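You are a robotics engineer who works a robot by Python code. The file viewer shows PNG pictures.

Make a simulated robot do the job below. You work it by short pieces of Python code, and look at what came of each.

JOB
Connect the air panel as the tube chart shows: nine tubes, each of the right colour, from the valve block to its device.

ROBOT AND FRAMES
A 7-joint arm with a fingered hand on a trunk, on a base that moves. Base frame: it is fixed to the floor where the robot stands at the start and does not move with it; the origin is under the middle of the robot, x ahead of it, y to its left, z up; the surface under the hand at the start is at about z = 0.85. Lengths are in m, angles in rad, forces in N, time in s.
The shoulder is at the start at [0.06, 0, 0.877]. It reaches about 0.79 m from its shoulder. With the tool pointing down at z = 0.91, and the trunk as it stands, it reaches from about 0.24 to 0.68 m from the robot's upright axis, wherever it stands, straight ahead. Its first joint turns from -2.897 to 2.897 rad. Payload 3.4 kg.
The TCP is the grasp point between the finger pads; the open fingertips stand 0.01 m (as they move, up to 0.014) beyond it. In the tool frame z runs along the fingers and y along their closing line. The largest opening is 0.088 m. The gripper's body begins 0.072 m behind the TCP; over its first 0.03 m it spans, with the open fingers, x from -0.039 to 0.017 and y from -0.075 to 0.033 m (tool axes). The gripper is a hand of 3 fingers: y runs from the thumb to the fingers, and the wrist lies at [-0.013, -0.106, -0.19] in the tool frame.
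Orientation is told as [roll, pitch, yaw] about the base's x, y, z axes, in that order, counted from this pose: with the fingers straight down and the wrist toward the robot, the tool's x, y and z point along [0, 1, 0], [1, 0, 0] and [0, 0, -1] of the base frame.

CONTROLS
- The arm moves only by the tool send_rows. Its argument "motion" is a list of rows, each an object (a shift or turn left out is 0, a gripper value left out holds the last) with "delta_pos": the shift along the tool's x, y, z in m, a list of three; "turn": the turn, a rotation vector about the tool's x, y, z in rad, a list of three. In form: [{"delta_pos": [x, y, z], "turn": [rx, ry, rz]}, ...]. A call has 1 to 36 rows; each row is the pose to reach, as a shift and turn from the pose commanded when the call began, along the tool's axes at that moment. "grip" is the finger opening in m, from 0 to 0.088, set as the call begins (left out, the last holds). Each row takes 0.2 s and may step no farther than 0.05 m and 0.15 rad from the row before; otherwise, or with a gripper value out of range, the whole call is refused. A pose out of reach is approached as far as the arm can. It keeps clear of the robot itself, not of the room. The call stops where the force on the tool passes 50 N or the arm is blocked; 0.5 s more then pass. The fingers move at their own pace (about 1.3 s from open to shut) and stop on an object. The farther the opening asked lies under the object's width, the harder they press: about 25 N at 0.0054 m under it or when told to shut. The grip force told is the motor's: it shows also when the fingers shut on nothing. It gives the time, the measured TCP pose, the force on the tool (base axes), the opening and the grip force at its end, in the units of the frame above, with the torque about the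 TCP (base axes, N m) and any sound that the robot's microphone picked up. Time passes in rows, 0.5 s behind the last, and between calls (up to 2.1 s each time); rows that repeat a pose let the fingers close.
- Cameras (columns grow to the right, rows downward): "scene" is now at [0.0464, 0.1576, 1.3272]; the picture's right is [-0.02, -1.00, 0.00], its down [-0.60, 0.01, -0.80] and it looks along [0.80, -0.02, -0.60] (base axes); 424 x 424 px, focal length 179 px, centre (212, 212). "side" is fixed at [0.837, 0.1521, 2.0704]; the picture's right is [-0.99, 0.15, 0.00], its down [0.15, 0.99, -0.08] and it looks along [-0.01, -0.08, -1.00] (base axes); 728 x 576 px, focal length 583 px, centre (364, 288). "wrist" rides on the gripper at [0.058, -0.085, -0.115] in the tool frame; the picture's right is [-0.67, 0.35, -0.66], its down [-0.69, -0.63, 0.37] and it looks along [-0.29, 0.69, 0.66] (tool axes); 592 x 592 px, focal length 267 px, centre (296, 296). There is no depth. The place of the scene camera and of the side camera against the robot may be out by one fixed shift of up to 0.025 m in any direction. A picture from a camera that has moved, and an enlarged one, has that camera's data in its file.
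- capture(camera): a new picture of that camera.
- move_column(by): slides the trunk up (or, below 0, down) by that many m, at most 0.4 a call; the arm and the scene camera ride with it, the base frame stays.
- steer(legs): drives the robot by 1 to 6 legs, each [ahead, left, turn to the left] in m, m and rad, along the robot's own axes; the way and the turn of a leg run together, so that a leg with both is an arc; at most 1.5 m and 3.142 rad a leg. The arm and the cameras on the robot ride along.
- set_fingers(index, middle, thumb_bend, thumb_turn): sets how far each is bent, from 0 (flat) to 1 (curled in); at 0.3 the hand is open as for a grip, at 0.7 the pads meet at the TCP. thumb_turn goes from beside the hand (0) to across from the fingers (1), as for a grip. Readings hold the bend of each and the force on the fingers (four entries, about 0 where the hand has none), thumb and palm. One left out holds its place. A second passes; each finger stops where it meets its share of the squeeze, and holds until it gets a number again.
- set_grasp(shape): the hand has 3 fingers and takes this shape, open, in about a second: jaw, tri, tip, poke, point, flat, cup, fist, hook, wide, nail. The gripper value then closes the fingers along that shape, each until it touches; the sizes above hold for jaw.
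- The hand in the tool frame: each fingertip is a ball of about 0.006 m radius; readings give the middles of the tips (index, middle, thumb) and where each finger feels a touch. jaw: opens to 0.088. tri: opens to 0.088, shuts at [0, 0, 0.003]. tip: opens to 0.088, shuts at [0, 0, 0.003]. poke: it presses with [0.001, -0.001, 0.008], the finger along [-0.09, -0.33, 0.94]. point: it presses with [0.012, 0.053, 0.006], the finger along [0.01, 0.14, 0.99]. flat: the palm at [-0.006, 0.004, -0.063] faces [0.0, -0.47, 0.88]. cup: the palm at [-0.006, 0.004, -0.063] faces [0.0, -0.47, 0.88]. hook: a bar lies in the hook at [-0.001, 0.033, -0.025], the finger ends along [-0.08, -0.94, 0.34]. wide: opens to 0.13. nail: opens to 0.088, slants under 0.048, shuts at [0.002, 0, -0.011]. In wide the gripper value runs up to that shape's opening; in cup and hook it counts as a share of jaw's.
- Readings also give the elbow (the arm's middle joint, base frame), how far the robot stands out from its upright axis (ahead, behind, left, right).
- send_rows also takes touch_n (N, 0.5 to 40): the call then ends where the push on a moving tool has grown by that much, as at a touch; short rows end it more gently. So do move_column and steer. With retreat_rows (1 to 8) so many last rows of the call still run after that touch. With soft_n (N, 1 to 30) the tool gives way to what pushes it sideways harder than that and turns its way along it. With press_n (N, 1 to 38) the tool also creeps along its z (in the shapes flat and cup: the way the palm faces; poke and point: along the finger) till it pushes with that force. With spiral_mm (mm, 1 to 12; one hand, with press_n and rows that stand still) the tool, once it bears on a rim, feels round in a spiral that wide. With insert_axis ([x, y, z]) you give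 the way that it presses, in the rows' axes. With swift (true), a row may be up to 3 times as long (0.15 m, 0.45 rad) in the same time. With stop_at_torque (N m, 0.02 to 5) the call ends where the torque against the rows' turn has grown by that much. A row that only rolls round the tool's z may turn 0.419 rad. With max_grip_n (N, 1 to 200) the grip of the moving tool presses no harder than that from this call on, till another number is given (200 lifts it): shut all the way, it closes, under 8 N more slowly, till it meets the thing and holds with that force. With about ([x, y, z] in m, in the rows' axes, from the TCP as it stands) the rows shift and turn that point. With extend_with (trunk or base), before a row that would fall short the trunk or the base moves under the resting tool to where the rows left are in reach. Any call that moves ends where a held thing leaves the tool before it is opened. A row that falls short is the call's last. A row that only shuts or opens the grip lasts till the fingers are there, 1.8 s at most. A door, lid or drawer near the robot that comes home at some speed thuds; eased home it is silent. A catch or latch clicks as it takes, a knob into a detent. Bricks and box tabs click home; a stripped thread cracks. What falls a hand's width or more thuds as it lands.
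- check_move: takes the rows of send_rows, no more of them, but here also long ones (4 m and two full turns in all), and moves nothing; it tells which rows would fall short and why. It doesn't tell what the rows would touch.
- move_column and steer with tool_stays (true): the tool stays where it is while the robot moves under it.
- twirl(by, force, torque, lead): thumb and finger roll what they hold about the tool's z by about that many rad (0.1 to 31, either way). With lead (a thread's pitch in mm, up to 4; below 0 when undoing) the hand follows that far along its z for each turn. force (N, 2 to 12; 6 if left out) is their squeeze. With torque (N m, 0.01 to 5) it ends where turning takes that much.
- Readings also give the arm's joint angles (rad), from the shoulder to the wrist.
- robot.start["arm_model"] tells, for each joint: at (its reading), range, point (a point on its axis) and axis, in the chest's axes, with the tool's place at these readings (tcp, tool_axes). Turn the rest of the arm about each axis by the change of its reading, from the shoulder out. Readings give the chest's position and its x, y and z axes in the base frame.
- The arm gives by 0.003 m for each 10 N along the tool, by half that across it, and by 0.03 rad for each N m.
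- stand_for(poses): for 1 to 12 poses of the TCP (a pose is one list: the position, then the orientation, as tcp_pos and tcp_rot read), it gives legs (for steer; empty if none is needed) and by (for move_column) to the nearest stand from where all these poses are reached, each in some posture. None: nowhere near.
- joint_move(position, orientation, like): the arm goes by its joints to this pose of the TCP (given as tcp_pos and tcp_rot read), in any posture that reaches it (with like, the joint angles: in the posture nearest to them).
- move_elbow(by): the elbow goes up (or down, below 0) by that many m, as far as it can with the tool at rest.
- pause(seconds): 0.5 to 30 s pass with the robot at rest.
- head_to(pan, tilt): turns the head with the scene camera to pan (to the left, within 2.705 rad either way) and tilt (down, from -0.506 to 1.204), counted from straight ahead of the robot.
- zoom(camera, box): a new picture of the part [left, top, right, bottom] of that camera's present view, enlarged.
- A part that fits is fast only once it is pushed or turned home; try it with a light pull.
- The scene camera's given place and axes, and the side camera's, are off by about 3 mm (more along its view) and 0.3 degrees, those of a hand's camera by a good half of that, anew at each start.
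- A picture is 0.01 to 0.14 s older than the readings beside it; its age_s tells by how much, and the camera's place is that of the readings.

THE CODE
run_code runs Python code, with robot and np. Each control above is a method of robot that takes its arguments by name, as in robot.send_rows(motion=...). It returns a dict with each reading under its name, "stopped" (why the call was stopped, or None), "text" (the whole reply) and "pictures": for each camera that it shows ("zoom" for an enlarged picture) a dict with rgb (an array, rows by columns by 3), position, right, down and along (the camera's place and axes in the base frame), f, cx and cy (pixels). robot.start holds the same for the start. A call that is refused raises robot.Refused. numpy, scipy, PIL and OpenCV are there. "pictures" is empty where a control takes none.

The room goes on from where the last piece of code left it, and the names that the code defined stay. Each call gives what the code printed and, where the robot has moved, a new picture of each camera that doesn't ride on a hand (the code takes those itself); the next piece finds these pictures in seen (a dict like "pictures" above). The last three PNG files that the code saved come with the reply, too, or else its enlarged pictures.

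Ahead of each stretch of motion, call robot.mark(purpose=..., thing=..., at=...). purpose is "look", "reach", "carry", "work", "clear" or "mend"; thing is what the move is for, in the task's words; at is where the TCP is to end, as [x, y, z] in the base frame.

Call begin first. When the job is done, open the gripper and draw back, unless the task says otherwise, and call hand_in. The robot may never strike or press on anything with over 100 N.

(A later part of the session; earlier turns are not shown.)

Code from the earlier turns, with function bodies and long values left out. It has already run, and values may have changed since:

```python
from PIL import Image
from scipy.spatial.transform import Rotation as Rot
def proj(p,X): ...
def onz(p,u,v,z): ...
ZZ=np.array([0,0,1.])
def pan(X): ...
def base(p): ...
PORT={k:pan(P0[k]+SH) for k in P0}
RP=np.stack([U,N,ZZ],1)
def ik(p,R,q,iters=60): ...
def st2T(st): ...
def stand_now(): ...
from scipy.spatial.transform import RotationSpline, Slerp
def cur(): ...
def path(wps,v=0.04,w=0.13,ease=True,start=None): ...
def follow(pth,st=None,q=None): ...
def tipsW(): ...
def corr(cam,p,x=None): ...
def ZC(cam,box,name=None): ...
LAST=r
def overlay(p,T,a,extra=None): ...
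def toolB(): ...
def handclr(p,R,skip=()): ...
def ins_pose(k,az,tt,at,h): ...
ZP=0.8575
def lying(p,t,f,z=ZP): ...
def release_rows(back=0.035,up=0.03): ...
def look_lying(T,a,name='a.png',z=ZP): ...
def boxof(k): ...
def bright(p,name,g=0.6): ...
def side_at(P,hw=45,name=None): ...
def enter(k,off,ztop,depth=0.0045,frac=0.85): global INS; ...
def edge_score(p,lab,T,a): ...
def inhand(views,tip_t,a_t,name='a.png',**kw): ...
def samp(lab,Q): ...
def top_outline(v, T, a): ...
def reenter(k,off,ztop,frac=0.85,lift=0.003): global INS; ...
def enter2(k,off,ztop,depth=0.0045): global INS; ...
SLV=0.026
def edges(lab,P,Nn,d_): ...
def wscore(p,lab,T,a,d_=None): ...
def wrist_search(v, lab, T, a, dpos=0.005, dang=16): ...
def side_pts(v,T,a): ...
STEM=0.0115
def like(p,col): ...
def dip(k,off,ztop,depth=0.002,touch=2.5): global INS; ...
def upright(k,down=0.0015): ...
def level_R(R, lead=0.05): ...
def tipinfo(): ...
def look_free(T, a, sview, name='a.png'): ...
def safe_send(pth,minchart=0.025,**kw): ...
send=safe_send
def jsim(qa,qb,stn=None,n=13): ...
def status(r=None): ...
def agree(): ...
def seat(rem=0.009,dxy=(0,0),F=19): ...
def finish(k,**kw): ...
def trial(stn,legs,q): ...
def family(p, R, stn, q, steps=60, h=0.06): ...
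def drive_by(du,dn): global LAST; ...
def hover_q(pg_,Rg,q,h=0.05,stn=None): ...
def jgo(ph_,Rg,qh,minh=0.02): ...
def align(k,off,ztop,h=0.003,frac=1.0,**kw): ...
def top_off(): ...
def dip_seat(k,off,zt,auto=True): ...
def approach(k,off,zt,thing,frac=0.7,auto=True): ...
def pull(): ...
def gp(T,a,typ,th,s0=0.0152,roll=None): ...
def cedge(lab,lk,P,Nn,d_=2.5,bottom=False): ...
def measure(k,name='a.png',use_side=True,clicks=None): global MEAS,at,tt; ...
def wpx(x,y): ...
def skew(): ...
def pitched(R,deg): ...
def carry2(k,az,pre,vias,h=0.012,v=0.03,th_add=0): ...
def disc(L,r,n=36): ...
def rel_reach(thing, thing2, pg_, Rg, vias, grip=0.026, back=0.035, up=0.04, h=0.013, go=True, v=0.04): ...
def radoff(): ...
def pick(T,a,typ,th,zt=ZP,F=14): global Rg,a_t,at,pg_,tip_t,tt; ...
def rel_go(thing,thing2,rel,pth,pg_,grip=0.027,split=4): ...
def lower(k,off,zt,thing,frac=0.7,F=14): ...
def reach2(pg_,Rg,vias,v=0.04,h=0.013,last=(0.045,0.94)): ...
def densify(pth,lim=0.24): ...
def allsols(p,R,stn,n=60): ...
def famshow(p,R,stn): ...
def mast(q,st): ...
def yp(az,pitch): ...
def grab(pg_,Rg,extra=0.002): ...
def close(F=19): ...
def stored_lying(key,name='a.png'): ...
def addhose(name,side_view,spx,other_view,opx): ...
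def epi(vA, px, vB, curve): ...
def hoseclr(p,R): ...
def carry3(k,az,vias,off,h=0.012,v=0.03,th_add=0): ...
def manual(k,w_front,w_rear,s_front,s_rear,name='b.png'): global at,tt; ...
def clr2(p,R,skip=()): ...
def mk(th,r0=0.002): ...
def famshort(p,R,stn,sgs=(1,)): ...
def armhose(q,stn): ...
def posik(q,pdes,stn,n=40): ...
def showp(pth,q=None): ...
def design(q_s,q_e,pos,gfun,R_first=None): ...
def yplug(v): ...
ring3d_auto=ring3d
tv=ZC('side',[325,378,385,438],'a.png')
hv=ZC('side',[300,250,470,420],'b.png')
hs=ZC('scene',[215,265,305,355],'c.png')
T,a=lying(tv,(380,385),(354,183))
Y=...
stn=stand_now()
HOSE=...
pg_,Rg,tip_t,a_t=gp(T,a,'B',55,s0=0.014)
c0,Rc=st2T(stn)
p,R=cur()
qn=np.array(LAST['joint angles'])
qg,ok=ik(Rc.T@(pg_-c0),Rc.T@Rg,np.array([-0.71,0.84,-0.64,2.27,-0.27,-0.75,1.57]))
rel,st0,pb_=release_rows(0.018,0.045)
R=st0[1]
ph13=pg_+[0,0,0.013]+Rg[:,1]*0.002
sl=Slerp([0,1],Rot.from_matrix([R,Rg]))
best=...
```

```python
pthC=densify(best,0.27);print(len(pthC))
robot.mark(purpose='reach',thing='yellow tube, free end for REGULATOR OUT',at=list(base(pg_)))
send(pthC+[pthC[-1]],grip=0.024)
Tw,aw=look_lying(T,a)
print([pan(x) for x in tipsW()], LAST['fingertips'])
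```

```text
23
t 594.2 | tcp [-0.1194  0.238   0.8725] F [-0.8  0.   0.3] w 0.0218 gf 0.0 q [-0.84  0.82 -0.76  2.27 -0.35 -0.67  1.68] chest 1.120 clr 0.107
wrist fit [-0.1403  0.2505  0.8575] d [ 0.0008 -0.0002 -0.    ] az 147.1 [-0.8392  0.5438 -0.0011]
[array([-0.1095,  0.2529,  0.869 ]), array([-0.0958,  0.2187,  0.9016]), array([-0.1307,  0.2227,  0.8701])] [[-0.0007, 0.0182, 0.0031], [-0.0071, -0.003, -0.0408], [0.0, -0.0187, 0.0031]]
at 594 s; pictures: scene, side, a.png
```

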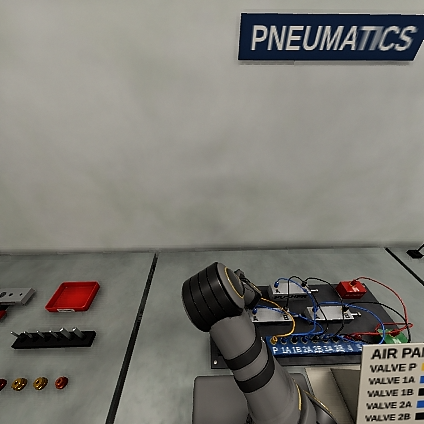

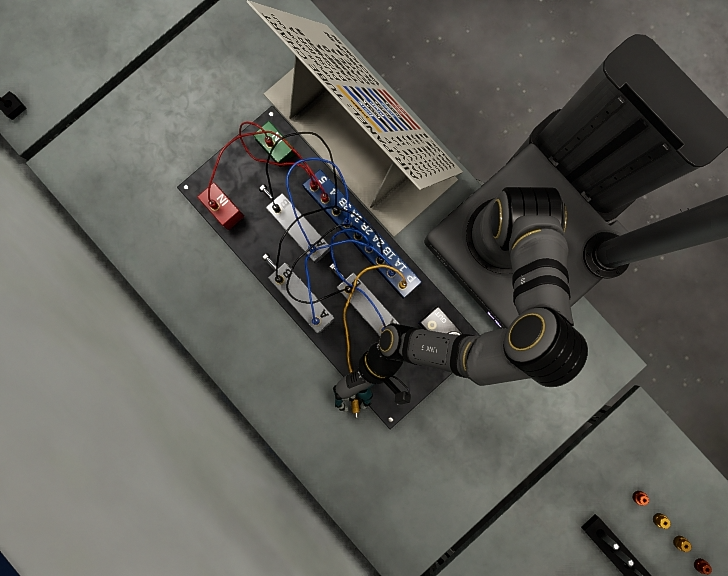

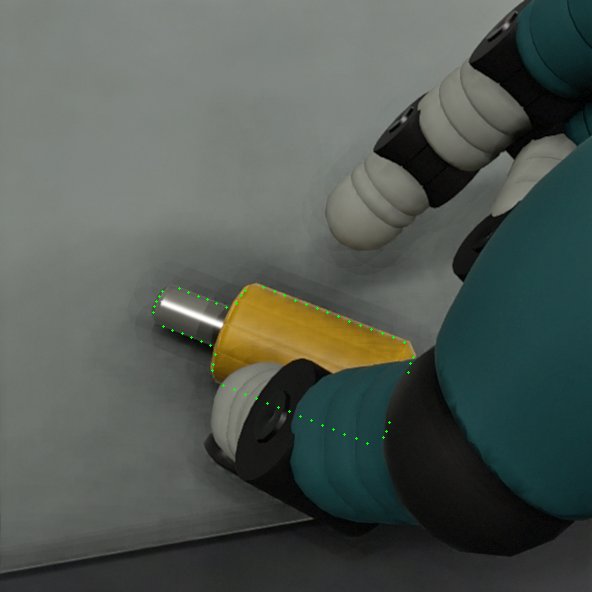

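```python
T=0.3*T+0.7*Tw
pg_,Rg,tip_t,a_t=gp(T,a,'B',55,s0=0.014)
grab(pg_+Rg[:,1]*0.003,Rg,0.0014)
print(LAST.get('finger forces'),[pan(x) for x in tipsW()])
if np.mean(tipsW()[[0,2]][:,2])<ZP+0.0008:
    r=close(13);v=ZC('wrist',[225,305,325,405]);tt,at=inhand([v],tip_t,a_t);d,s=skew();o=radoff()
```

```text
t 595.8 | tcp [-0.1202  0.239   0.8616] F [-0.4 -0.3  0.5] w 0.0218 gf 0.1 q [-0.82  0.87 -0.74  2.25 -0.32 -0.7   1.68] chest 1.120 clr 0.107
tips z [np.float64(0.8565), np.float64(0.8576)]
[1.4, 0.0, 0.0, 0.1, 0.0, 0.0] [array([-0.1098,  0.2552,  0.8565]), array([-0.0961,  0.2209,  0.889 ]), array([-0.131 ,  0.225 ,  0.8576])]
t 597.3 | tcp [-0.1178  0.2397  0.8607] F [ 0.3  0.1 -0.1] w 0.012 gf 5.5 q [-0.82  0.87 -0.74  2.25 -0.32 -0.7   1.68] chest 1.120 clr 0.107
   > mean force: [0.1, 0.06, 0.41]
[[0.0003, 0.011, 0.0032], [-0.0075, -0.0026, -0.0447], [0.0001, -0.0122, 0.0022]]
score 11.1 tip_t [ 0.0196 -0.0008  0.0154] a_t [ 0.7875 -0.0435  0.6147] theta 52.0 tip(panel) [-0.14    0.2526  0.8579] axis [-0.8504  0.524  -0.0477]
tip distance 0.0232 radial skew 0.0007 axial -0.0008 gf 5.5 touch [[0.0008, 0.007, 0.0028], None, [0.0002, -0.007, 0.0021]]
radial offset -0.0019 tips z [0.8565 0.8577]
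at 597 s; pictures: scene, side, a.png
```

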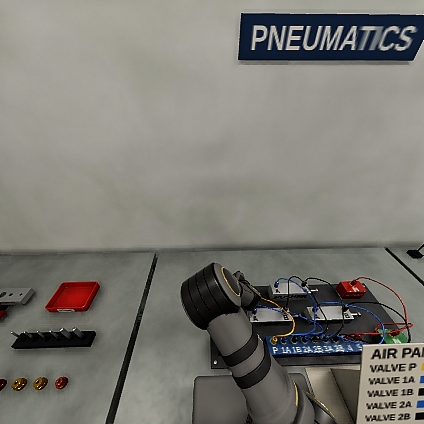

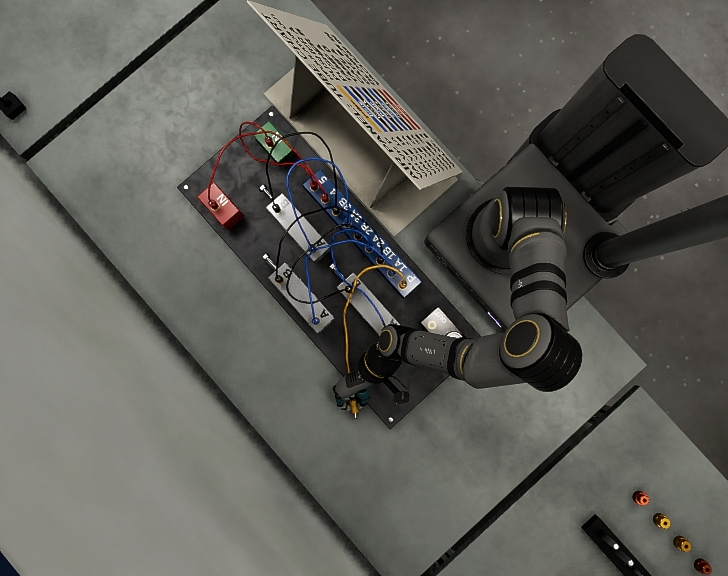

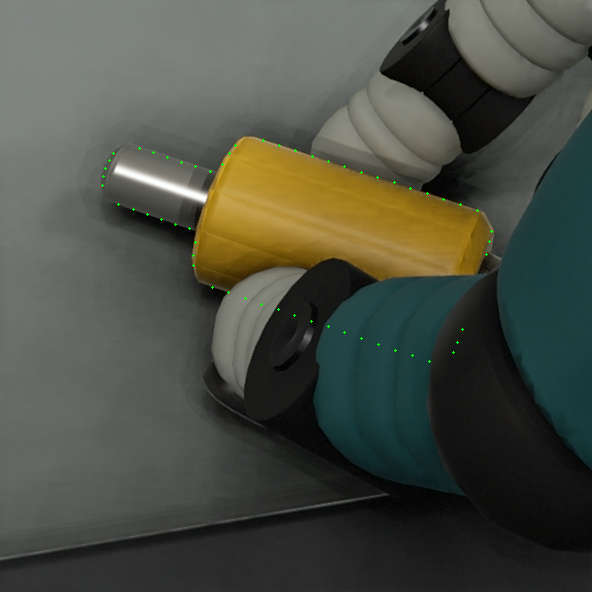

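```python
print('dial',pan(onz(hv,597,308,0.915)),np.linalg.norm(onz(hv,597,308,0.915)-onz(hv,630,308,0.915)),'ring',pan(onz(hv,523,253,0.9035)),boxof('REG'))
p,R=cur()
for az in (-28,-18):
    print(az,clr2(*ins_pose('REG',az,tt,at,-0.0135)),clr2(*ins_pose('REG',az,tt,at,-0.018)))
    pth=carry3('REG',az,[(p[0]+0.002,p[1]-0.002,p[2]+0.035,0.03),(-0.122,0.2,0.995,0.33),(-0.118,0.095,1.05,0.76)],np.array([0,0,0.035]),v=0.028,th_add=2)
    showp(pth)
```

```text
dial [-0.1507  0.0007  0.915 ] 0.01929842884926718 ring [-0.0989  0.0103  0.9035] ['reg']
-28 ((0.005, 'dial', 1), (0.0091, 'reg', 0), (0.065, 4, 11)) ((0.0005, 'dial', 1), (0.0046, 'reg', 0), (0.066, 4, 11))
REG -28 18 rows ok True chart 0.107 hand (0.0248, 'dial', 0) hose (0.032, 90, 12) seat (0.0016, 'dial', 1) q [-1.6   0.76 -0.72  2.28 -0.47  1.01  1.43] min q4 2.18 maxdq 0.22
[-0.118  0.239  0.873] [-0.84  0.82 -0.76  2.26 -0.36 -0.65  1.67] True 0.107 mast 0.127
[-0.118  0.232  0.926] [-0.99  0.56 -0.89  2.29 -0.51 -0.3   1.62] True 0.107 mast 0.126
[-0.121  0.213  0.976] [-1.23  0.33 -1.04  2.26 -0.61  0.15  1.53] True 0.107 mast 0.121
[-0.122  0.184  1.011] [-1.47  0.2  -1.14  2.2  -0.71  0.56  1.48] True 0.107 mast 0.116
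[-0.121  0.145  1.036] [-1.63  0.11 -1.15  2.18 -0.81  0.93  1.45] True 0.107 mast 0.119
[-0.118  0.102  1.05 ] [-1.72  0.11 -1.11  2.18 -0.81  1.19  1.39] True 0.107 mast 0.112
[-0.111  0.054  1.033] [-1.78  0.17 -1.05  2.28 -0.78  1.29  1.41] True 0.107 mast 0.096
[-0.102  0.017  0.996] [-1.76  0.37 -0.95  2.35 -0.65  1.23  1.41] True 0.107 mast 0.065
[-0.101  0.011  0.95 ] [-1.66  0.62 -0.81  2.32 -0.53  1.11  1.39] True 0.107 mast 0.060
18 ok True maxdq 0.22 hand (0.0248, 'dial', 0) last [-1.65  0.65 -0.79  2.31 -0.51  1.08  1.4 ]
-18 ((0.0054, 'dial', 1), (0.0091, 'reg', 0), (0.068, 3, 11)) ((0.0011, 'dial', 1), (0.0046, 'reg', 0), (0.07, 3, 11))
REG -18 18 rows ok True chart 0.107 hand (0.026, 'dial', 0) hose (0.032, 90, 12) seat (0.0016, 'dial', 1) q [-1.82  0.8  -0.84  2.38 -0.46  0.87  1.38] min q4 2.24 maxdq 0.25
[-0.118  0.239  0.873] [-0.84  0.82 -0.76  2.26 -0.36 -0.65  1.67] True 0.107 mast 0.127
[-0.118  0.231  0.926] [-1.    0.57 -0.9   2.29 -0.5  -0.32  1.6 ] True 0.107 mast 0.125
[-0.121  0.212  0.976] [-1.3   0.36 -1.12  2.28 -0.59  0.09  1.49] True 0.107 mast 0.117
[-0.122  0.184  1.011] [-1.64  0.24 -1.33  2.25 -0.72  0.47  1.45] True 0.107 mast 0.103
[-0.121  0.145  1.036] [-2.08  0.1  -1.59  2.24 -0.88  0.85  1.44] True 0.107 mast 0.112
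[-0.118  0.102  1.05 ] [-2.29  0.19 -1.68  2.27 -0.82  1.05  1.32] True 0.107 mast 0.085
[-0.111  0.054  1.033] [-2.3   0.24 -1.54  2.37 -0.79  1.15  1.33] True 0.107 mast 0.066
[-0.102  0.017  0.996] [-2.1   0.42 -1.21  2.45 -0.67  1.1   1.35] True 0.107 mast 0.030
[-0.101  0.011  0.95 ] [-1.91  0.66 -0.96  2.42 -0.53  0.97  1.34] True 0.107 mast 0.020
18 ok True maxdq 0.25 hand (0.026, 'dial', 0) last [-1.88  0.7  -0.93  2.41 -0.51  0.94  1.35]
at 597 s; pictures: none, as the robot has not moved
```

```python
pth=densify(carry3('REG',-29,[(p[0]+0.002,p[1]-0.002,p[2]+0.035,0.03),(-0.122,0.2,0.995,0.33),(-0.116,0.095,1.055,0.76)],np.array([0,0,0.03]),h=0.022,v=0.028,th_add=2),0.26)
robot.mark(purpose='carry',thing='yellow tube end to REGULATOR OUT',at=list(base(pth[-1][0])))
send(pth,grip=0.0,max_grip_n=16)
skew();print('mast',mast(np.array(LAST['joint angles']),stn))
off,zt=measure('REG')
```

```text
REG -29 18 rows ok True chart 0.107 hand (0.0342, 'dial', 0) hose (0.032, 90, 12) seat (0.0016, 'dial', 1) q [-1.58  0.76 -0.71  2.27 -0.46  1.03  1.43] min q4 2.17 maxdq 0.22
t 601.5 | tcp [-0.1     0.0102  0.952 ] F [-1.2  0.4  0. ] w 0.0096 gf 6.9 q [-1.57  0.57 -0.72  2.31 -0.58  1.16  1.43] chest 1.120 clr 0.108
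tip distance 0.0222 radial skew -0.0009 axial -0.0005 gf 6.9 touch [[-0.0002, 0.0073, 0.0032], None, [0.0001, -0.0084, 0.0035]]
mast 0.07180484660970332
wrist only: score 11.3 ring-tip [ 0.0088 -0.0045 -0.0245] axis [-0.3038  0.1738 -0.9367]
side: top score 0.95 depth -0.0017 lateral 0.0006; bottom score 0.19 dd 0.0010
joint: ring-tip [ 0.0091 -0.0045 -0.0243] axis [-0.2685  0.1781 -0.9467] theta 73.0 ring [-0.1007  0.0118  0.9027] ft [[0.0009, 0.0103, 0.0025], [0.0, -0.0119, 0.0029]]
at 603 s; pictures: scene, side, a.png
```

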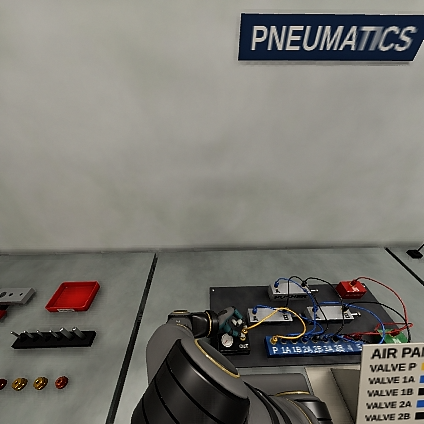

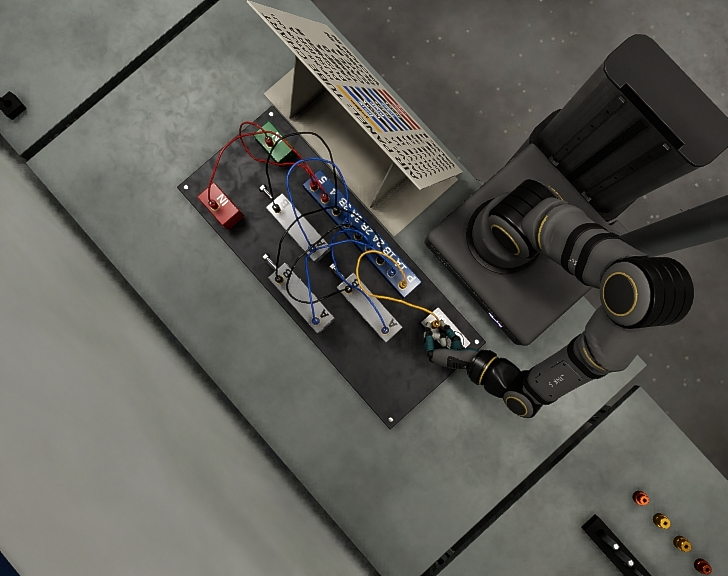

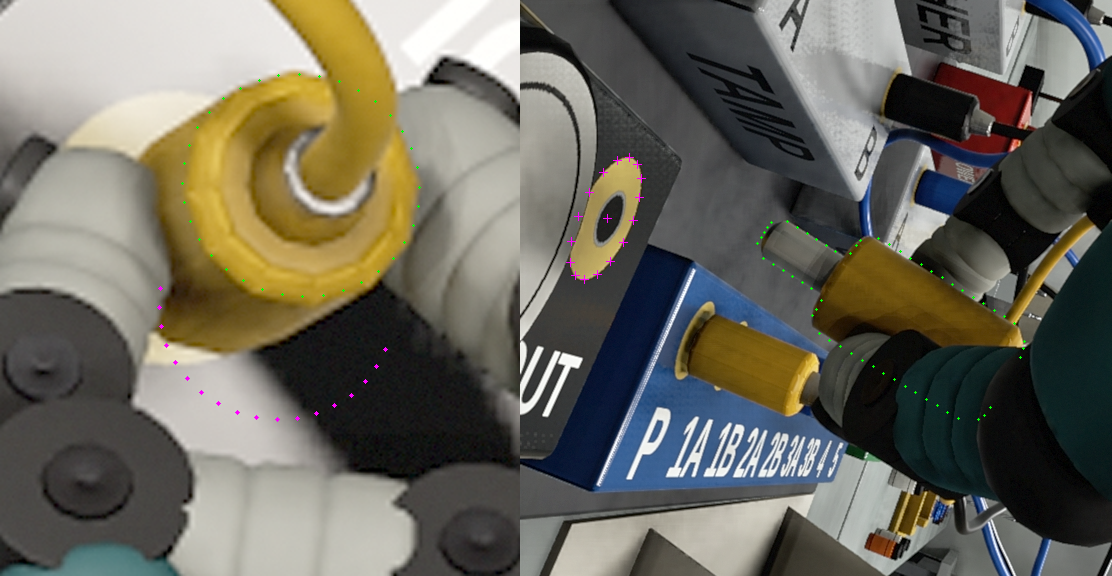

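```python
p,R=toolB();v=MEAS['v'];Tq=p+R@tt;aq=R@at
wf=np.ravel(proj(v,Tq-aq*STEM))+[520,0];wr=np.ravel(proj(v,Tq-aq*(STEM+SLV)))+[520,0];print(wf,wr,STEM,SLV)
T2,a2,X=manual('REG',wf,wr,(212,238),(300,187))
sc=corr('scene',robot.capture(camera='scene')['pictures']['scene']);cs=np.ravel(proj(sc,T2))
vc=ZC('scene',[int(cs[0])-20,int(cs[1])-25,int(cs[0])+20,int(cs[1])+15]);Image.fromarray(np.hstack([vc['rgb'],overlay(vc,T2,a2)])).save('c.png')
vs=MEAS['vs'];bright(side_at(pan(T2-a2*0.02),30),'a.png',0.7)
print('ring px',(proj(vs,X)-[234,144])*2)
```

```text
[836.5821 277.5529] [999.1687 378.4219] 0.0115 0.026
len 0.0262 miss 0.0016899379648533414 0.00016500546701033565 ring-tip [ 0.0001 -0.0043 -0.0227] axis [-0.0232  0.1729 -0.9847]
refined ring-tip [-0.0005 -0.0055 -0.0226] axis [-0.0658  0.2027 -0.977 ]
ring px [168.8708 232.369 ]
at 603 s; pictures: b.png, c.png, a.png
```

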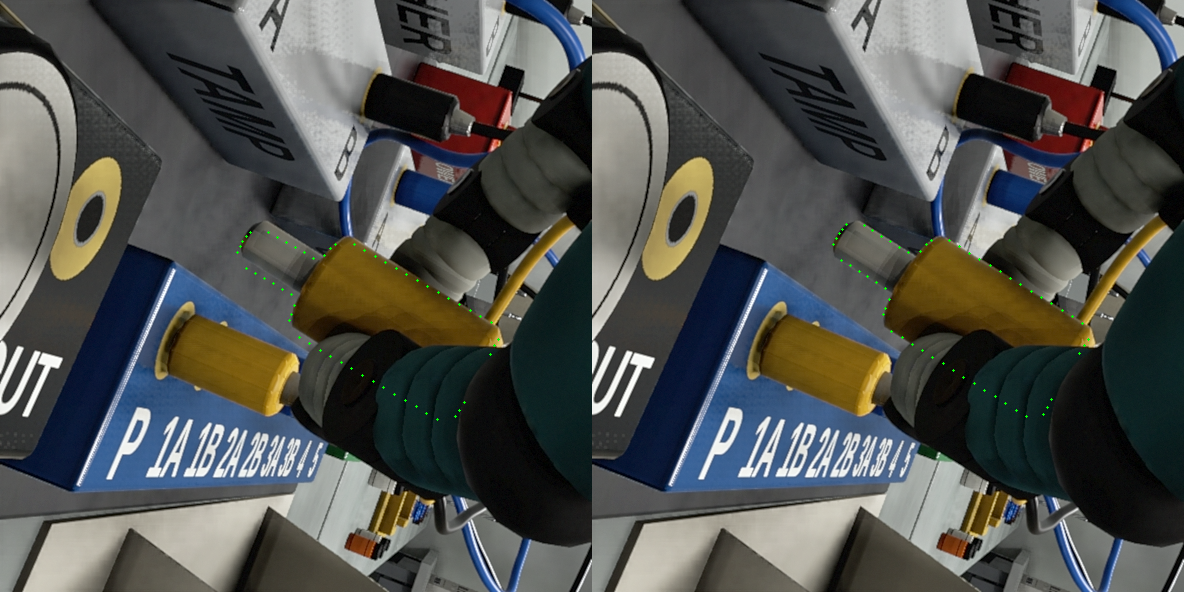

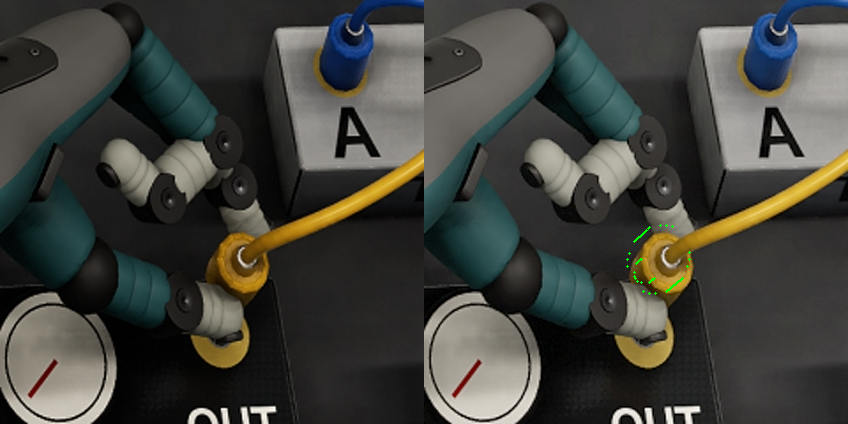

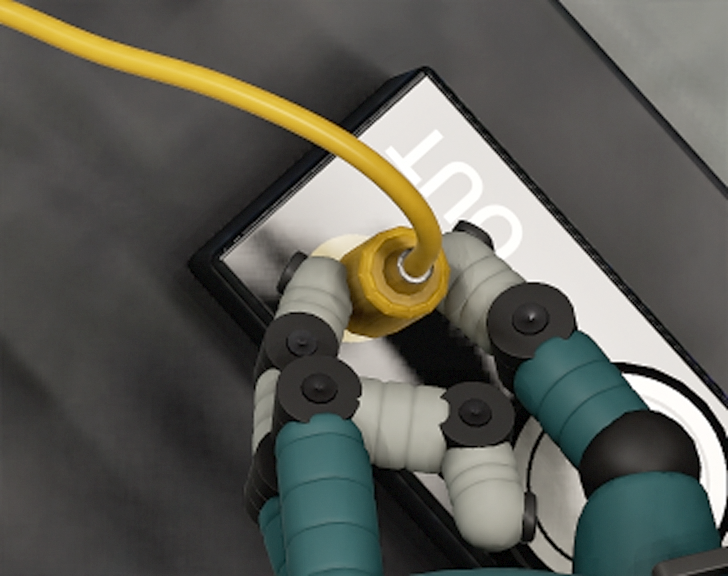

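```python
p,R=toolB();tt,at=R.T@(T2-p),R.T@a2;off=RP.T@(X-T2);zt=X[2];XR=X.copy()
print(tt,at,'theta',np.degrees(np.arctan2(at[0],at[2])))
p,R=cur();aa=R@at;hdir=R[:,2].copy();hdir[2]=0;hdir/=np.linalg.norm(hdir);ydir=np.cross(ZZ,hdir)
print('tilt along h %.3f along y %.3f'%(aa@hdir,aa@ydir))
def target(res_h,res_y,dyaw=0):
    ad=hdir*res_h+ydir*res_y;ad=ad-ZZ*np.sqrt(1-ad@ad);ax=np.cross(aa,ad)
    return Rot.from_rotvec(ZZ*np.radians(dyaw)).as_matrix()@Rot.from_rotvec(ax/np.linalg.norm(ax)*np.arcsin(np.linalg.norm(ax))).as_matrix()@R
Xp=p+R@tt+off
for rh,ry,dy_ in ((0,0,0),(-0.06,0,0),(-0.06,0.03,0),(-0.08,0.02,-6),(-0.08,0.02,6)):
    Rn=target(rh,ry,dy_);ps=Xp+[0,0,-0.016]-Rn@tt;f=follow([(Xp+[0,0,0.004]-Rn@tt,Rn),(ps,Rn)])
    print(rh,ry,dy_,clr2(ps,Rn)[:2],f[-1][0].round(2),f[-1][1],'mast %.3f'%mast(f[-1][0],stn))
```

```text
[0.0233 0.0046 0.0143] [0.8887 0.1045 0.4465] theta 63.32503889359815
tilt along h -0.151 along y 0.150
0 0 0 ((0.0018, 'dial', 0), (0.0087, 'reg', 3)) [-1.41  0.78 -0.6   2.17 -0.47  1.14  1.23] True mast 0.087
-0.06 0 0 ((0.0039, 'dial', 0), (0.0085, 'reg', 3)) [-1.43  0.73 -0.62  2.22 -0.49  1.09  1.26] True mast 0.086
-0.06 0.03 0 ((0.0032, 'dial', 0), (0.0085, 'reg', 3)) [-1.44  0.74 -0.62  2.22 -0.49  1.1   1.3 ] True mast 0.084
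-0.08 0.02 -6 ((0.0026, 'dial', 0), (0.008, 'reg', 3)) [-1.39  0.74 -0.63  2.18 -0.43  1.13  1.27] True mast 0.091
-0.08 0.02 6 ((0.0056, 'dial', 1), (0.0087, 'reg', 3)) [-1.5   0.69 -0.63  2.29 -0.56  1.03  1.32] True mast 0.078
at 603 s; pictures: none, as the robot has not moved
```

```python
Rn=target(-0.05,0.01,3);Tn=p+R@tt;sl=Slerp([0,1],Rot.from_matrix([R,Rn]));pth=[]
for s in (0.15,0.4,0.65,0.88,1,1):
    Q=sl(s).as_matrix();pth.append((Tn+(Xp+[0,0,0.005]-Tn)*s-Q@tt,Q))
robot.mark(purpose='work',thing='yellow tube end at REGULATOR OUT',at=list(base(PORT['REG']+[0,0,0.0135])))
send(pth,grip=0.0,max_grip_n=16);skew()
TTk,ATk=tt.copy(),at.copy()
ring3d=lambda *a,**k: XR
o,z=measure('REG')
p,R=toolB();print('by kinematics: ring-tip',RP.T@(XR-p-R@TTk),RP.T@R@ATk)
print('ring px',(proj(MEAS['vs'],XR)-[234,144])*2)
sc=corr('scene',robot.capture(camera='scene')['pictures']['scene']);cs=np.ravel(proj(sc,XR))
vc=ZC('scene',[int(cs[0])-15,int(cs[1])-20,int(cs[0])+15,int(cs[1])+10],'c.png')
```

```text
t 604.3 | tcp [-0.1029  0.0107  0.9364] F [-0.1  0.4 -0.2] w 0.0122 gf 7.0 q [-1.48  0.64 -0.65  2.26 -0.55  1.13  1.26] chest 1.120 clr 0.108
tip distance 0.0234 radial skew 0.0014 axial 0.0002 gf 7.0 touch [[0.0011, 0.0068, 0.0032], None, [0.0009, -0.008, 0.0022]]
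wrist only: score 13.1 ring-tip [ 0.0028  0.0027 -0.0082] axis [-0.0401 -0.0822 -0.9958]
side: top score 1.30 depth 0.0005 lateral 0.0004; bottom score 0.62 dd -0.0010
joint: ring-tip [ 0.0037  0.0029 -0.0083] axis [-0.078  -0.0869 -0.9932] theta 62.4 ring [-0.1007  0.0118  0.9027] ft [[0.0, 0.0111, 0.0031], [0.0008, -0.0123, 0.0019]]
by kinematics: ring-tip [ 0.0014 -0.0009 -0.0065] [-0.0394  0.0287 -0.9988]
ring px [199.0708 262.769 ]
at 605 s; pictures: scene, side, a.png, c.png
```

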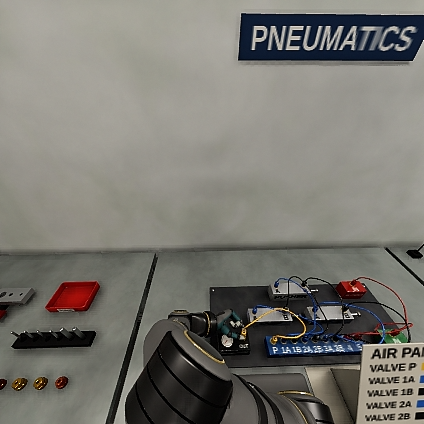

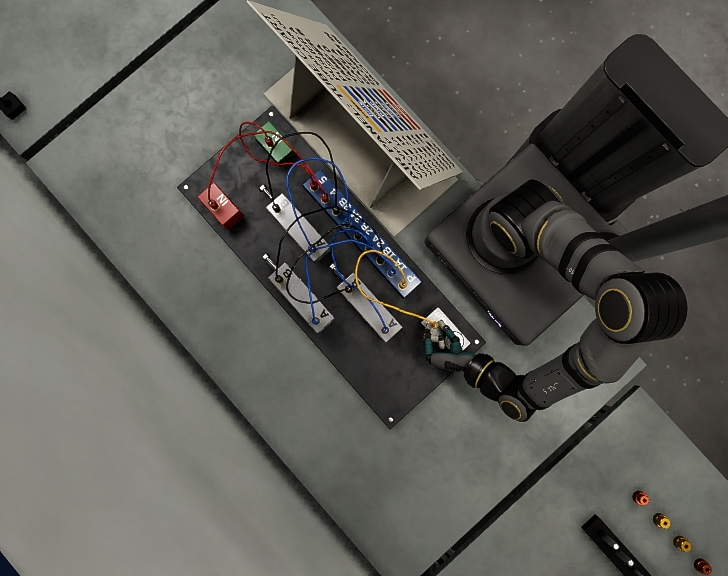

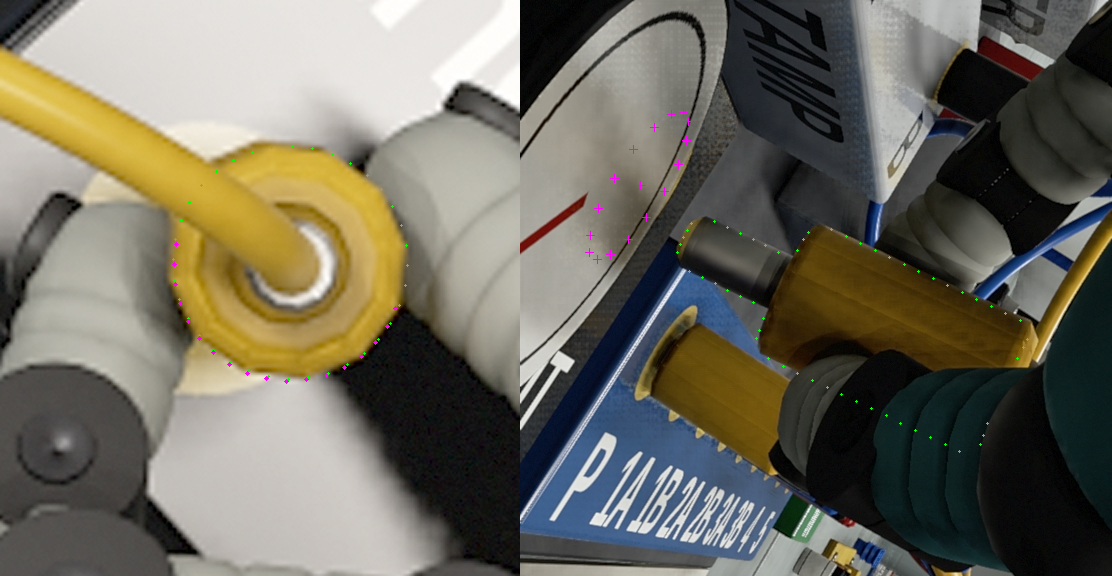

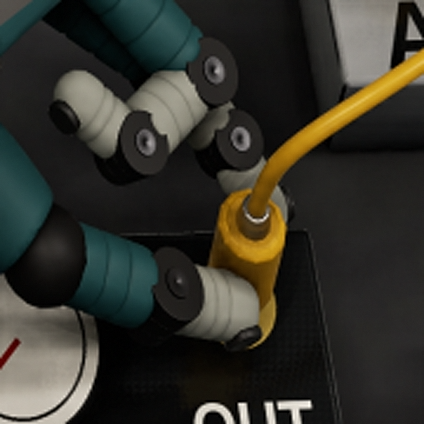

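```python
p,R=cur();aa=R@at;hdir=R[:,2].copy();hdir[2]=0;hdir/=np.linalg.norm(hdir);ydir=np.cross(ZZ,hdir)
print('tilt along h %.3f along y %.3f'%(aa@hdir,aa@ydir))
off=np.array([0.0034,0.0031,-0.0083]);Tn=p+R@tt;Xp=Tn+off
Rn=target(-0.04,-0.045,0);print(clr2(Xp+[0,0,-0.016]-Rn@tt,Rn)[:2])
sl=Slerp([0,1],Rot.from_matrix([R,Rn]));pth=[]
for s in (0.3,0.7,1,1):
    Q=sl(s).as_matrix();pth.append((Tn+(Xp+[0,0,0.0035]-Tn)*s-Q@tt,Q))
send(pth,grip=0.0,max_grip_n=16);skew()
TTk,ATk=tt.copy(),at.copy()
o,z=measure('REG')
p,R=toolB();print('by kinematics: ring-tip',RP.T@(XR-p-R@TTk),RP.T@R@ATk)
print('ring px',(proj(MEAS['vs'],XR)-[234,144])*2)
```

```text
tilt along h -0.026 along y -0.114
((0.0015, 'dial', 1), (0.0069, 'reg', 0))
t 605.6 | tcp [-0.0987  0.0121  0.9319] F [-0.1  0.2  0.4] w 0.0122 gf 7.1 q [-1.51  0.68 -0.65  2.27 -0.56  1.12  1.34] chest 1.120 clr 0.108
tip distance 0.0234 radial skew 0.0014 axial 0.0002 gf 7.1 touch [[0.001, 0.0069, 0.0032], None, [0.0012, -0.0079, 0.0025]]
wrist only: score 12.4 ring-tip [-0.0027  0.0002 -0.0039] axis [-0.027  -0.0091 -0.9996]
side: top score 1.25 depth -0.0015 lateral 0.0007; bottom score 0.48 dd -0.0020
joint: ring-tip [ 0.0016  0.0007 -0.0043] axis [-0.1035 -0.0187 -0.9945] theta 64.7 ring [-0.1007  0.0118  0.9027] ft [[0.0, 0.0111, 0.0031], [0.0008, -0.0123, 0.0019]]
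by kinematics: ring-tip [-0.002   0.0004 -0.0038] [-0.0585 -0.0176 -0.9981]
ring px [259.8708 323.369 ]
at 606 s; pictures: scene, side, a.png
```

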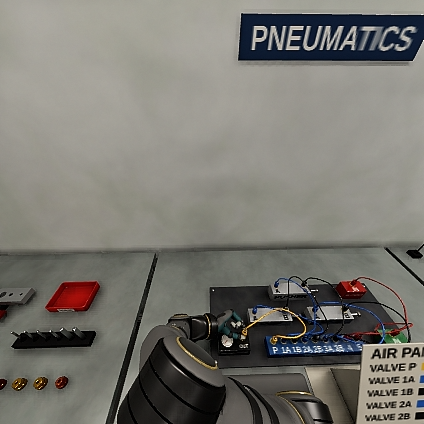

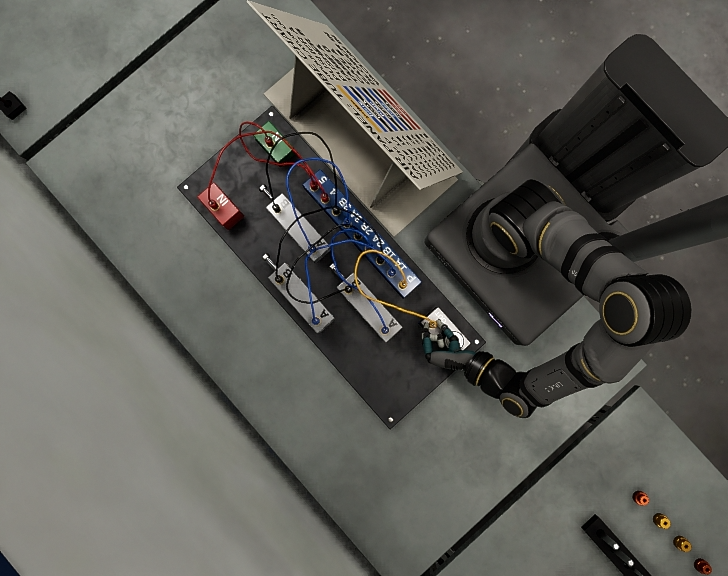

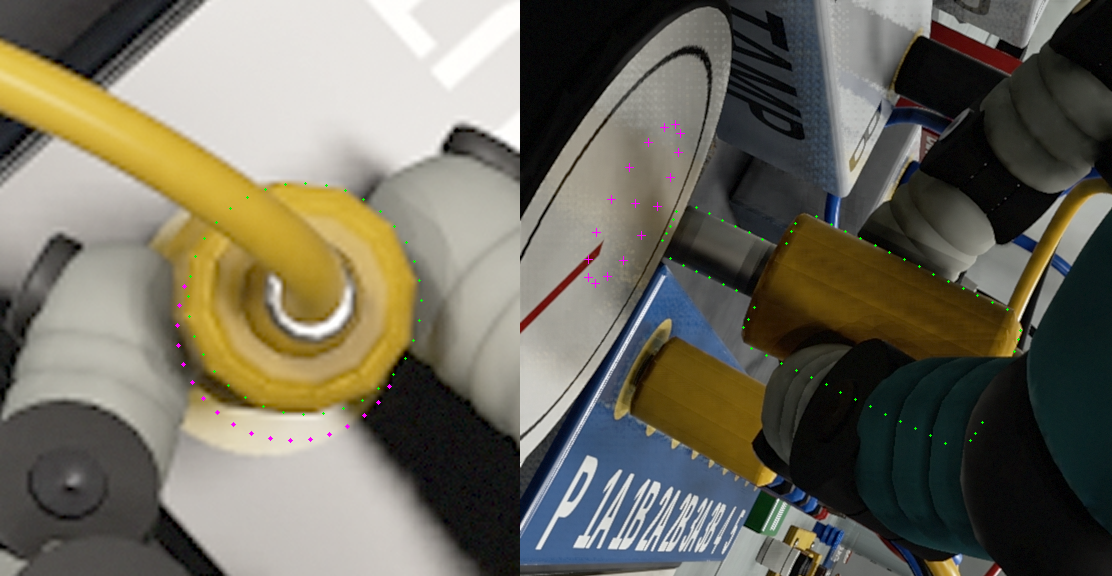

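```python
tt,at=MEAS['tt0'],MEAS['at0']
off,zt=measure('REG',clicks=((302,297),(283,304)))
print('ring px',(proj(MEAS['vs'],XR)-[234,144])*2)
```

```text
wrist only: score 12.8 ring-tip [-0.0024  0.     -0.0039] axis [-0.0333 -0.0056 -0.9994]
side: top score 1.19 depth -0.0013 lateral 0.0007; bottom score -7.10 dd -0.0006
joint: ring-tip [-0.0003  0.0003 -0.004 ] axis [-0.056  -0.0084 -0.9984] theta 62.5 ring [-0.1007  0.0118  0.9027] ft [[0.0, 0.0111, 0.0031], [0.0008, -0.0123, 0.0019]]
ring px [259.8708 323.369 ]
at 606 s; pictures: a.png
```

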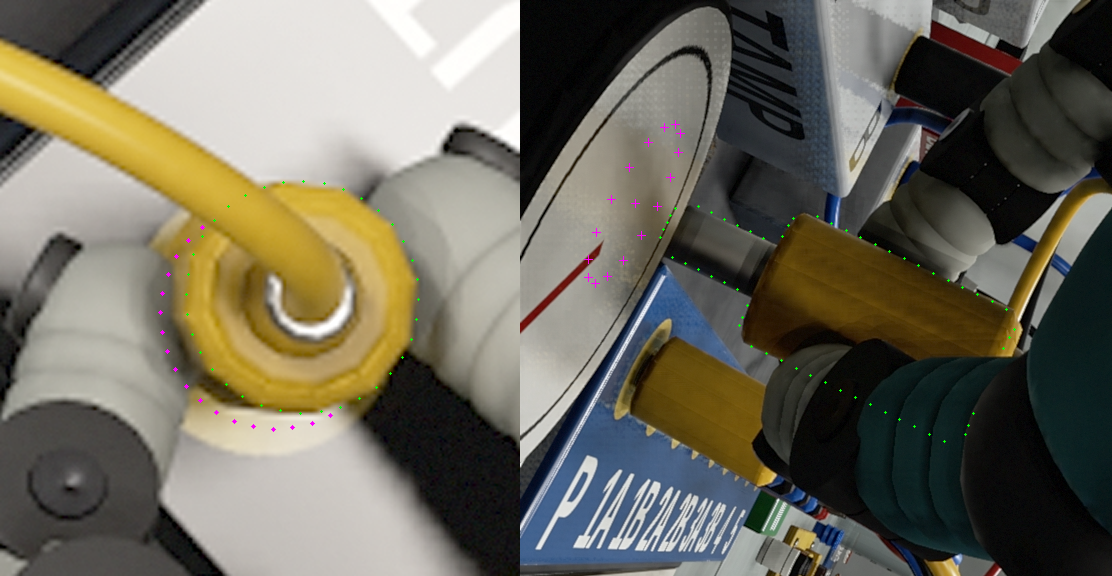

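```python
off=np.array([-0.0003,0.0007,-0.004])
dip('REG',off,zt,0.004,3.5);tipinfo()
o,z=measure('REG','c.png');print(top_off());skew();print(clr2(*cur()))
print('ring px',(proj(MEAS['vs'],XR)-[234,144])*2)
vc=ZC('scene',[int(cs[0])-15,int(cs[1])-20,int(cs[0])+15,int(cs[1])+10],'b.png')
```

```text
t 608.3 | tcp [-0.0981  0.014   0.9254] F [-0.6  0.2 -1.1] w 0.0126 gf 13.6 q [-1.5   0.7  -0.64  2.26 -0.56  1.1   1.35] chest 1.120 clr 0.108
   > stopped in row 9: the force on the tool changed by as much as was asked; the commanded pose now lies on the ro
depth 0.0014 [[0.0012, 0.0099, 0.0025], [-0.0065, -0.0016, -0.0488], [-0.0001, -0.0121, 0.0023]]
   thumb-index dz 0.0018 mid y -0.0011 mid [-0.0971  0.0112  0.9253]
wrist only: score 10.2 ring-tip [-0.0001 -0.0001  0.0007] axis [-0.1352 -0.0262 -0.9905]
side: top score 1.14 depth -0.0021 lateral 0.0011; bottom score 0.42 dd 0.0020
joint: ring-tip [-0.0009 -0.0002  0.0009] axis [-0.0594 -0.0169 -0.9981] theta 62.4 ring [-0.1007  0.0118  0.9027] ft [[0.0012, 0.0099, 0.0025], [-0.0001, -0.0121, 0.0023]]
[-0.003  -0.0008]
tip distance 0.0220 radial skew -0.0004 axial -0.0012 gf 13.6 touch [[0.0008, 0.0067, 0.0026], None, [0.0001, -0.0081, 0.0018]]
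((0.0146, 'dial', 0), (0.0213, 'reg', 0), (0.061, 3, 11))
ring px [290.0708 323.369 ]
at 608 s; pictures: scene, side, c.png, b.png
```

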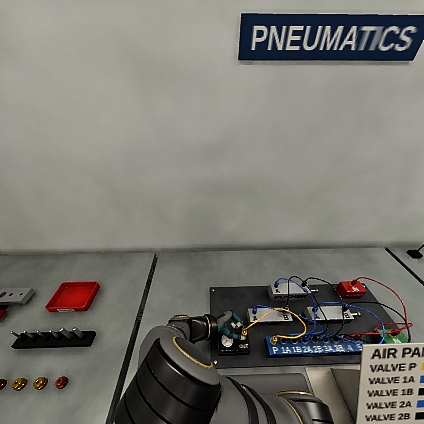

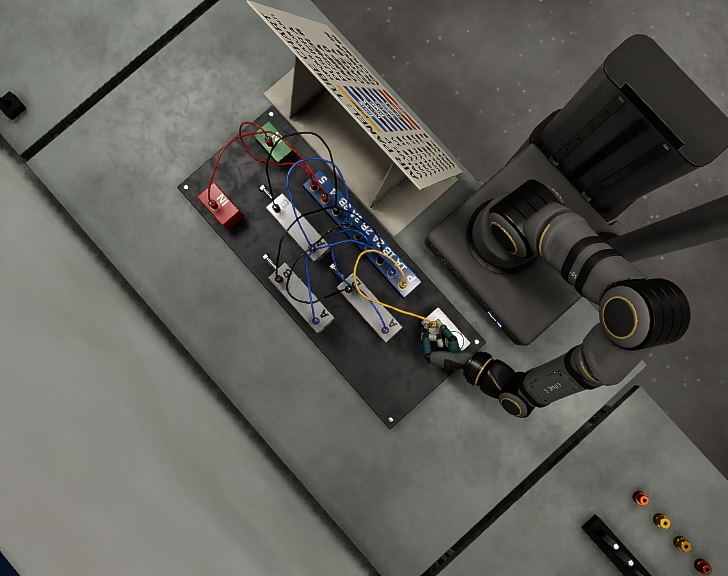

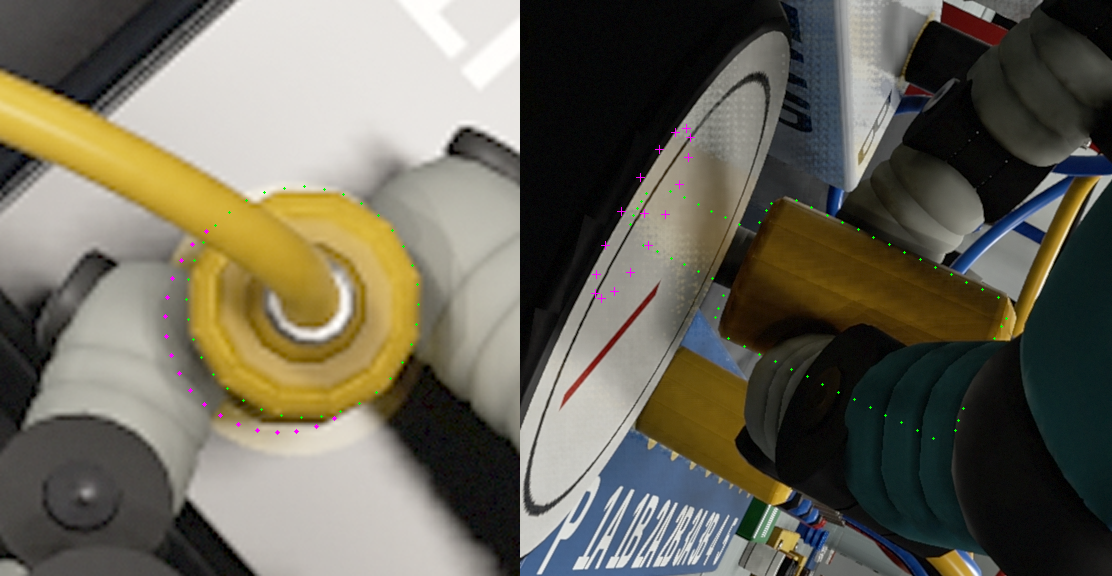

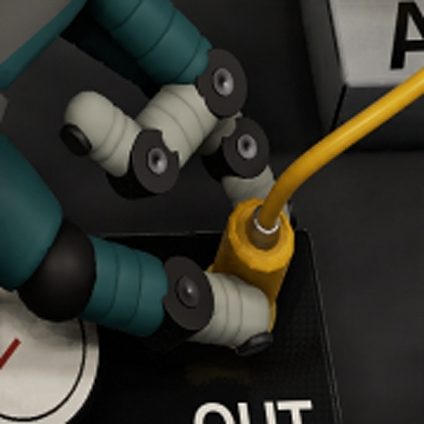

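```python
p,R=cur();ft=np.array(LAST['fingertips']);cm=(ft[0]+ft[2])/2;Pc=p+R@cm
ya=R[:,1].copy();ya[2]=0;ya/=np.linalg.norm(ya)
sg=1 if (Rot.from_rotvec(ya*0.1).as_matrix()@R)[2,2]<R[2,2] else -1
def pose_(st_,yaw,d):
    Q=Rot.from_rotvec(ZZ*np.radians(yaw)).as_matrix()@Rot.from_rotvec(ya*sg*np.radians(st_)).as_matrix()@R;return Pc+d-Q@cm,Q
for st_,yaw in ((0,0),(7,0),(7,4),(10,4),(10,8)):
    ps,Q=pose_(st_,yaw,np.array([-0.0017,-0.0011,-0.0145]));f=follow([(ps,Q)]);print(st_,yaw,clr2(ps,Q)[:2],f[-1][0].round(2),f[-1][1],'mast %.3f'%mast(f[-1][0],stn))
```

```text
0 0 ((0.0014, 'dial', 1), (0.0068, 'reg', 0)) [-1.48  0.75 -0.62  2.24 -0.53  1.07  1.36] True mast 0.079
7 0 ((0.0046, 'dial', 1), (0.0082, 'reg', 0)) [-1.52  0.66 -0.66  2.32 -0.56  0.99  1.43] True mast 0.077
7 4 ((0.0047, 'dial', 1), (0.0082, 'reg', 0)) [-1.56  0.65 -0.67  2.36 -0.61  0.95  1.45] True mast 0.071
10 4 ((0.006, 'dial', 1), (0.0088, 'reg', 0)) [-1.57  0.6  -0.69  2.4  -0.63  0.92  1.48] True mast 0.070
10 8 ((0.0064, 'dial', 1), (0.0088, 'reg', 0)) [-1.62  0.59 -0.7   2.43 -0.68  0.89  1.51] True mast 0.065
at 608 s; pictures: none, as the robot has not moved
```

```python
pth=[]
for sx,sz,sr in ((0.3,0.25,0),(0.7,0.55,0.1),(1,0.8,0.35),(1,1,0.65),(1,1,0.9),(1,1,1),(1,1,1)):
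    pth.append(pose_(9*sr,2*sr,np.array([-0.0017*sx,-0.0011*sx,-0.0035*sz])))
T_old=p+R@tt+[0,0,-0.003]
send(pth,grip=0.0,max_grip_n=16,touch_n=9)
p,Rn=cur();at=Rn.T@np.array([0,0,-1.0]);tt=Rn.T@(T_old-p)
o,z=measure('REG','c.png');print(top_off());skew();tipinfo();print(clr2(*cur()))
print('ring px',(proj(MEAS['vs'],XR)-[234,144])*2)
```

```text
t 610.3 | tcp [-0.1015  0.0113  0.9238] F [ 1.1 -0.6  1.7] w 0.0109 gf 9.6 q [-1.57  0.58 -0.7   2.37 -0.61  0.99  1.45] chest 1.120 clr 0.108
wrist only: score 10.5 ring-tip [ 0.0011 -0.001   0.0033] axis [-0.1728 -0.0135 -0.9849]
side: top score 0.64 depth -0.0034 lateral 0.0007; bottom score 0.37 dd 0.0030
joint: ring-tip [ 0.0002 -0.0011  0.0034] axis [-0.0595  0.0058 -0.9982] theta 54.2 ring [-0.1007  0.0118  0.9027] ft [[0.001, 0.0104, 0.0028], [-0.0001, -0.0108, 0.0022]]
[-0.002  -0.0009]
tip distance 0.0212 radial skew -0.0002 axial -0.0012 gf 9.6 touch [[0.0012, 0.0072, 0.0024], None, [0.0001, -0.0082, 0.0021]]
   thumb-index dz 0.0017 mid y -0.0002 mid [-0.0977  0.0119  0.9223]
((0.0141, 'dial', 0), (0.02, 'reg', 0), (0.063, 3, 11))
ring px [290.0708 293.169 ]
at 610 s; pictures: scene, side, c.png
```

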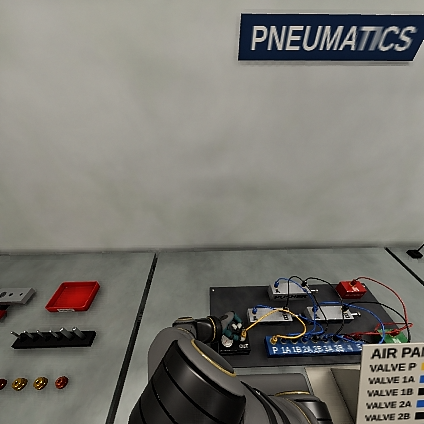

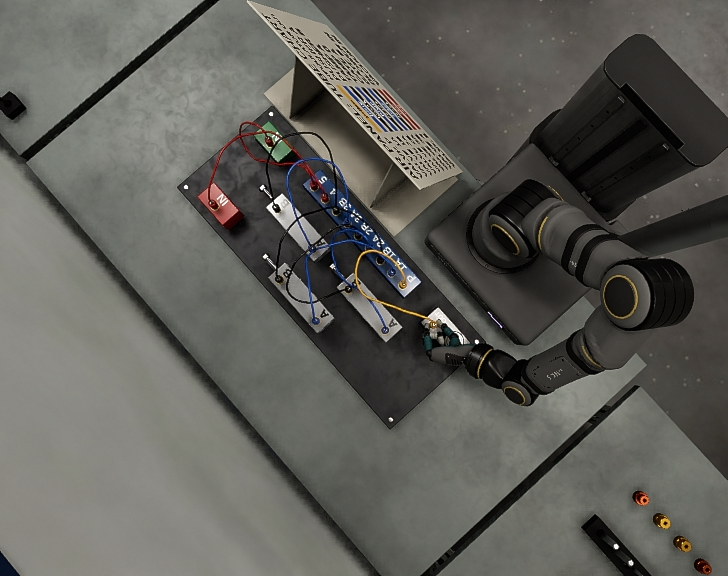

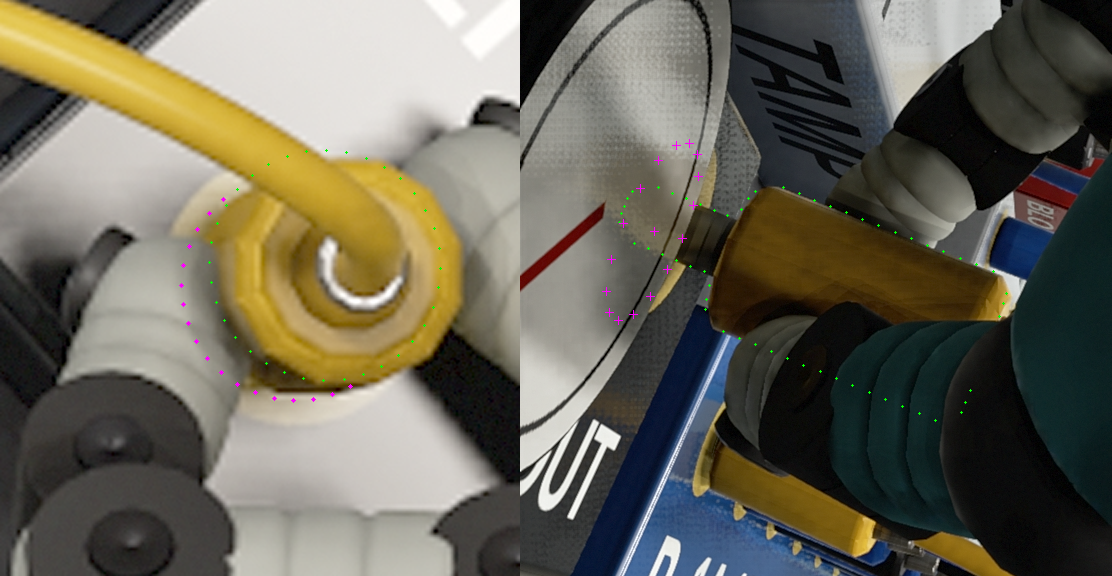

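```python
finish('REG',dxy=(-0.0002,0.0),rem=0.0082)
print(clr2(*cur()),LAST.get('touch'))
```

```text
t 613.0 | tcp [-0.1024  0.0113  0.9121] F [ 0.8  0.9 17.2] w 0.0117 gf 19.2 q [-1.55  0.64 -0.67  2.35 -0.59  0.96  1.47] chest 1.120 clr 0.108
   > heard: snap
   thumb-index dz 0.0041 mid y 0.0001 mid [-0.0974  0.0113  0.9124]
sank 0.0112
t 614.1 | tcp [-0.1007  0.0119  0.9179] F [ 0.1 -0.3 -8.4] w 0.0111 gf 19.4 q [-1.56  0.6  -0.68  2.37 -0.61  0.97  1.46] chest 1.120 clr 0.108
   > mean force: [0.28, -0.09, -9.03]
SEATED REG pull -8.4
((0.0096, 'dial', 0), (0.0033, 'plugREG', 7), (0.066, 3, 11)) [[0.0014, 0.008, 0.0023], None, [0.0007, -0.0069, 0.0024]]
at 614 s; pictures: scene, side, a.png
```

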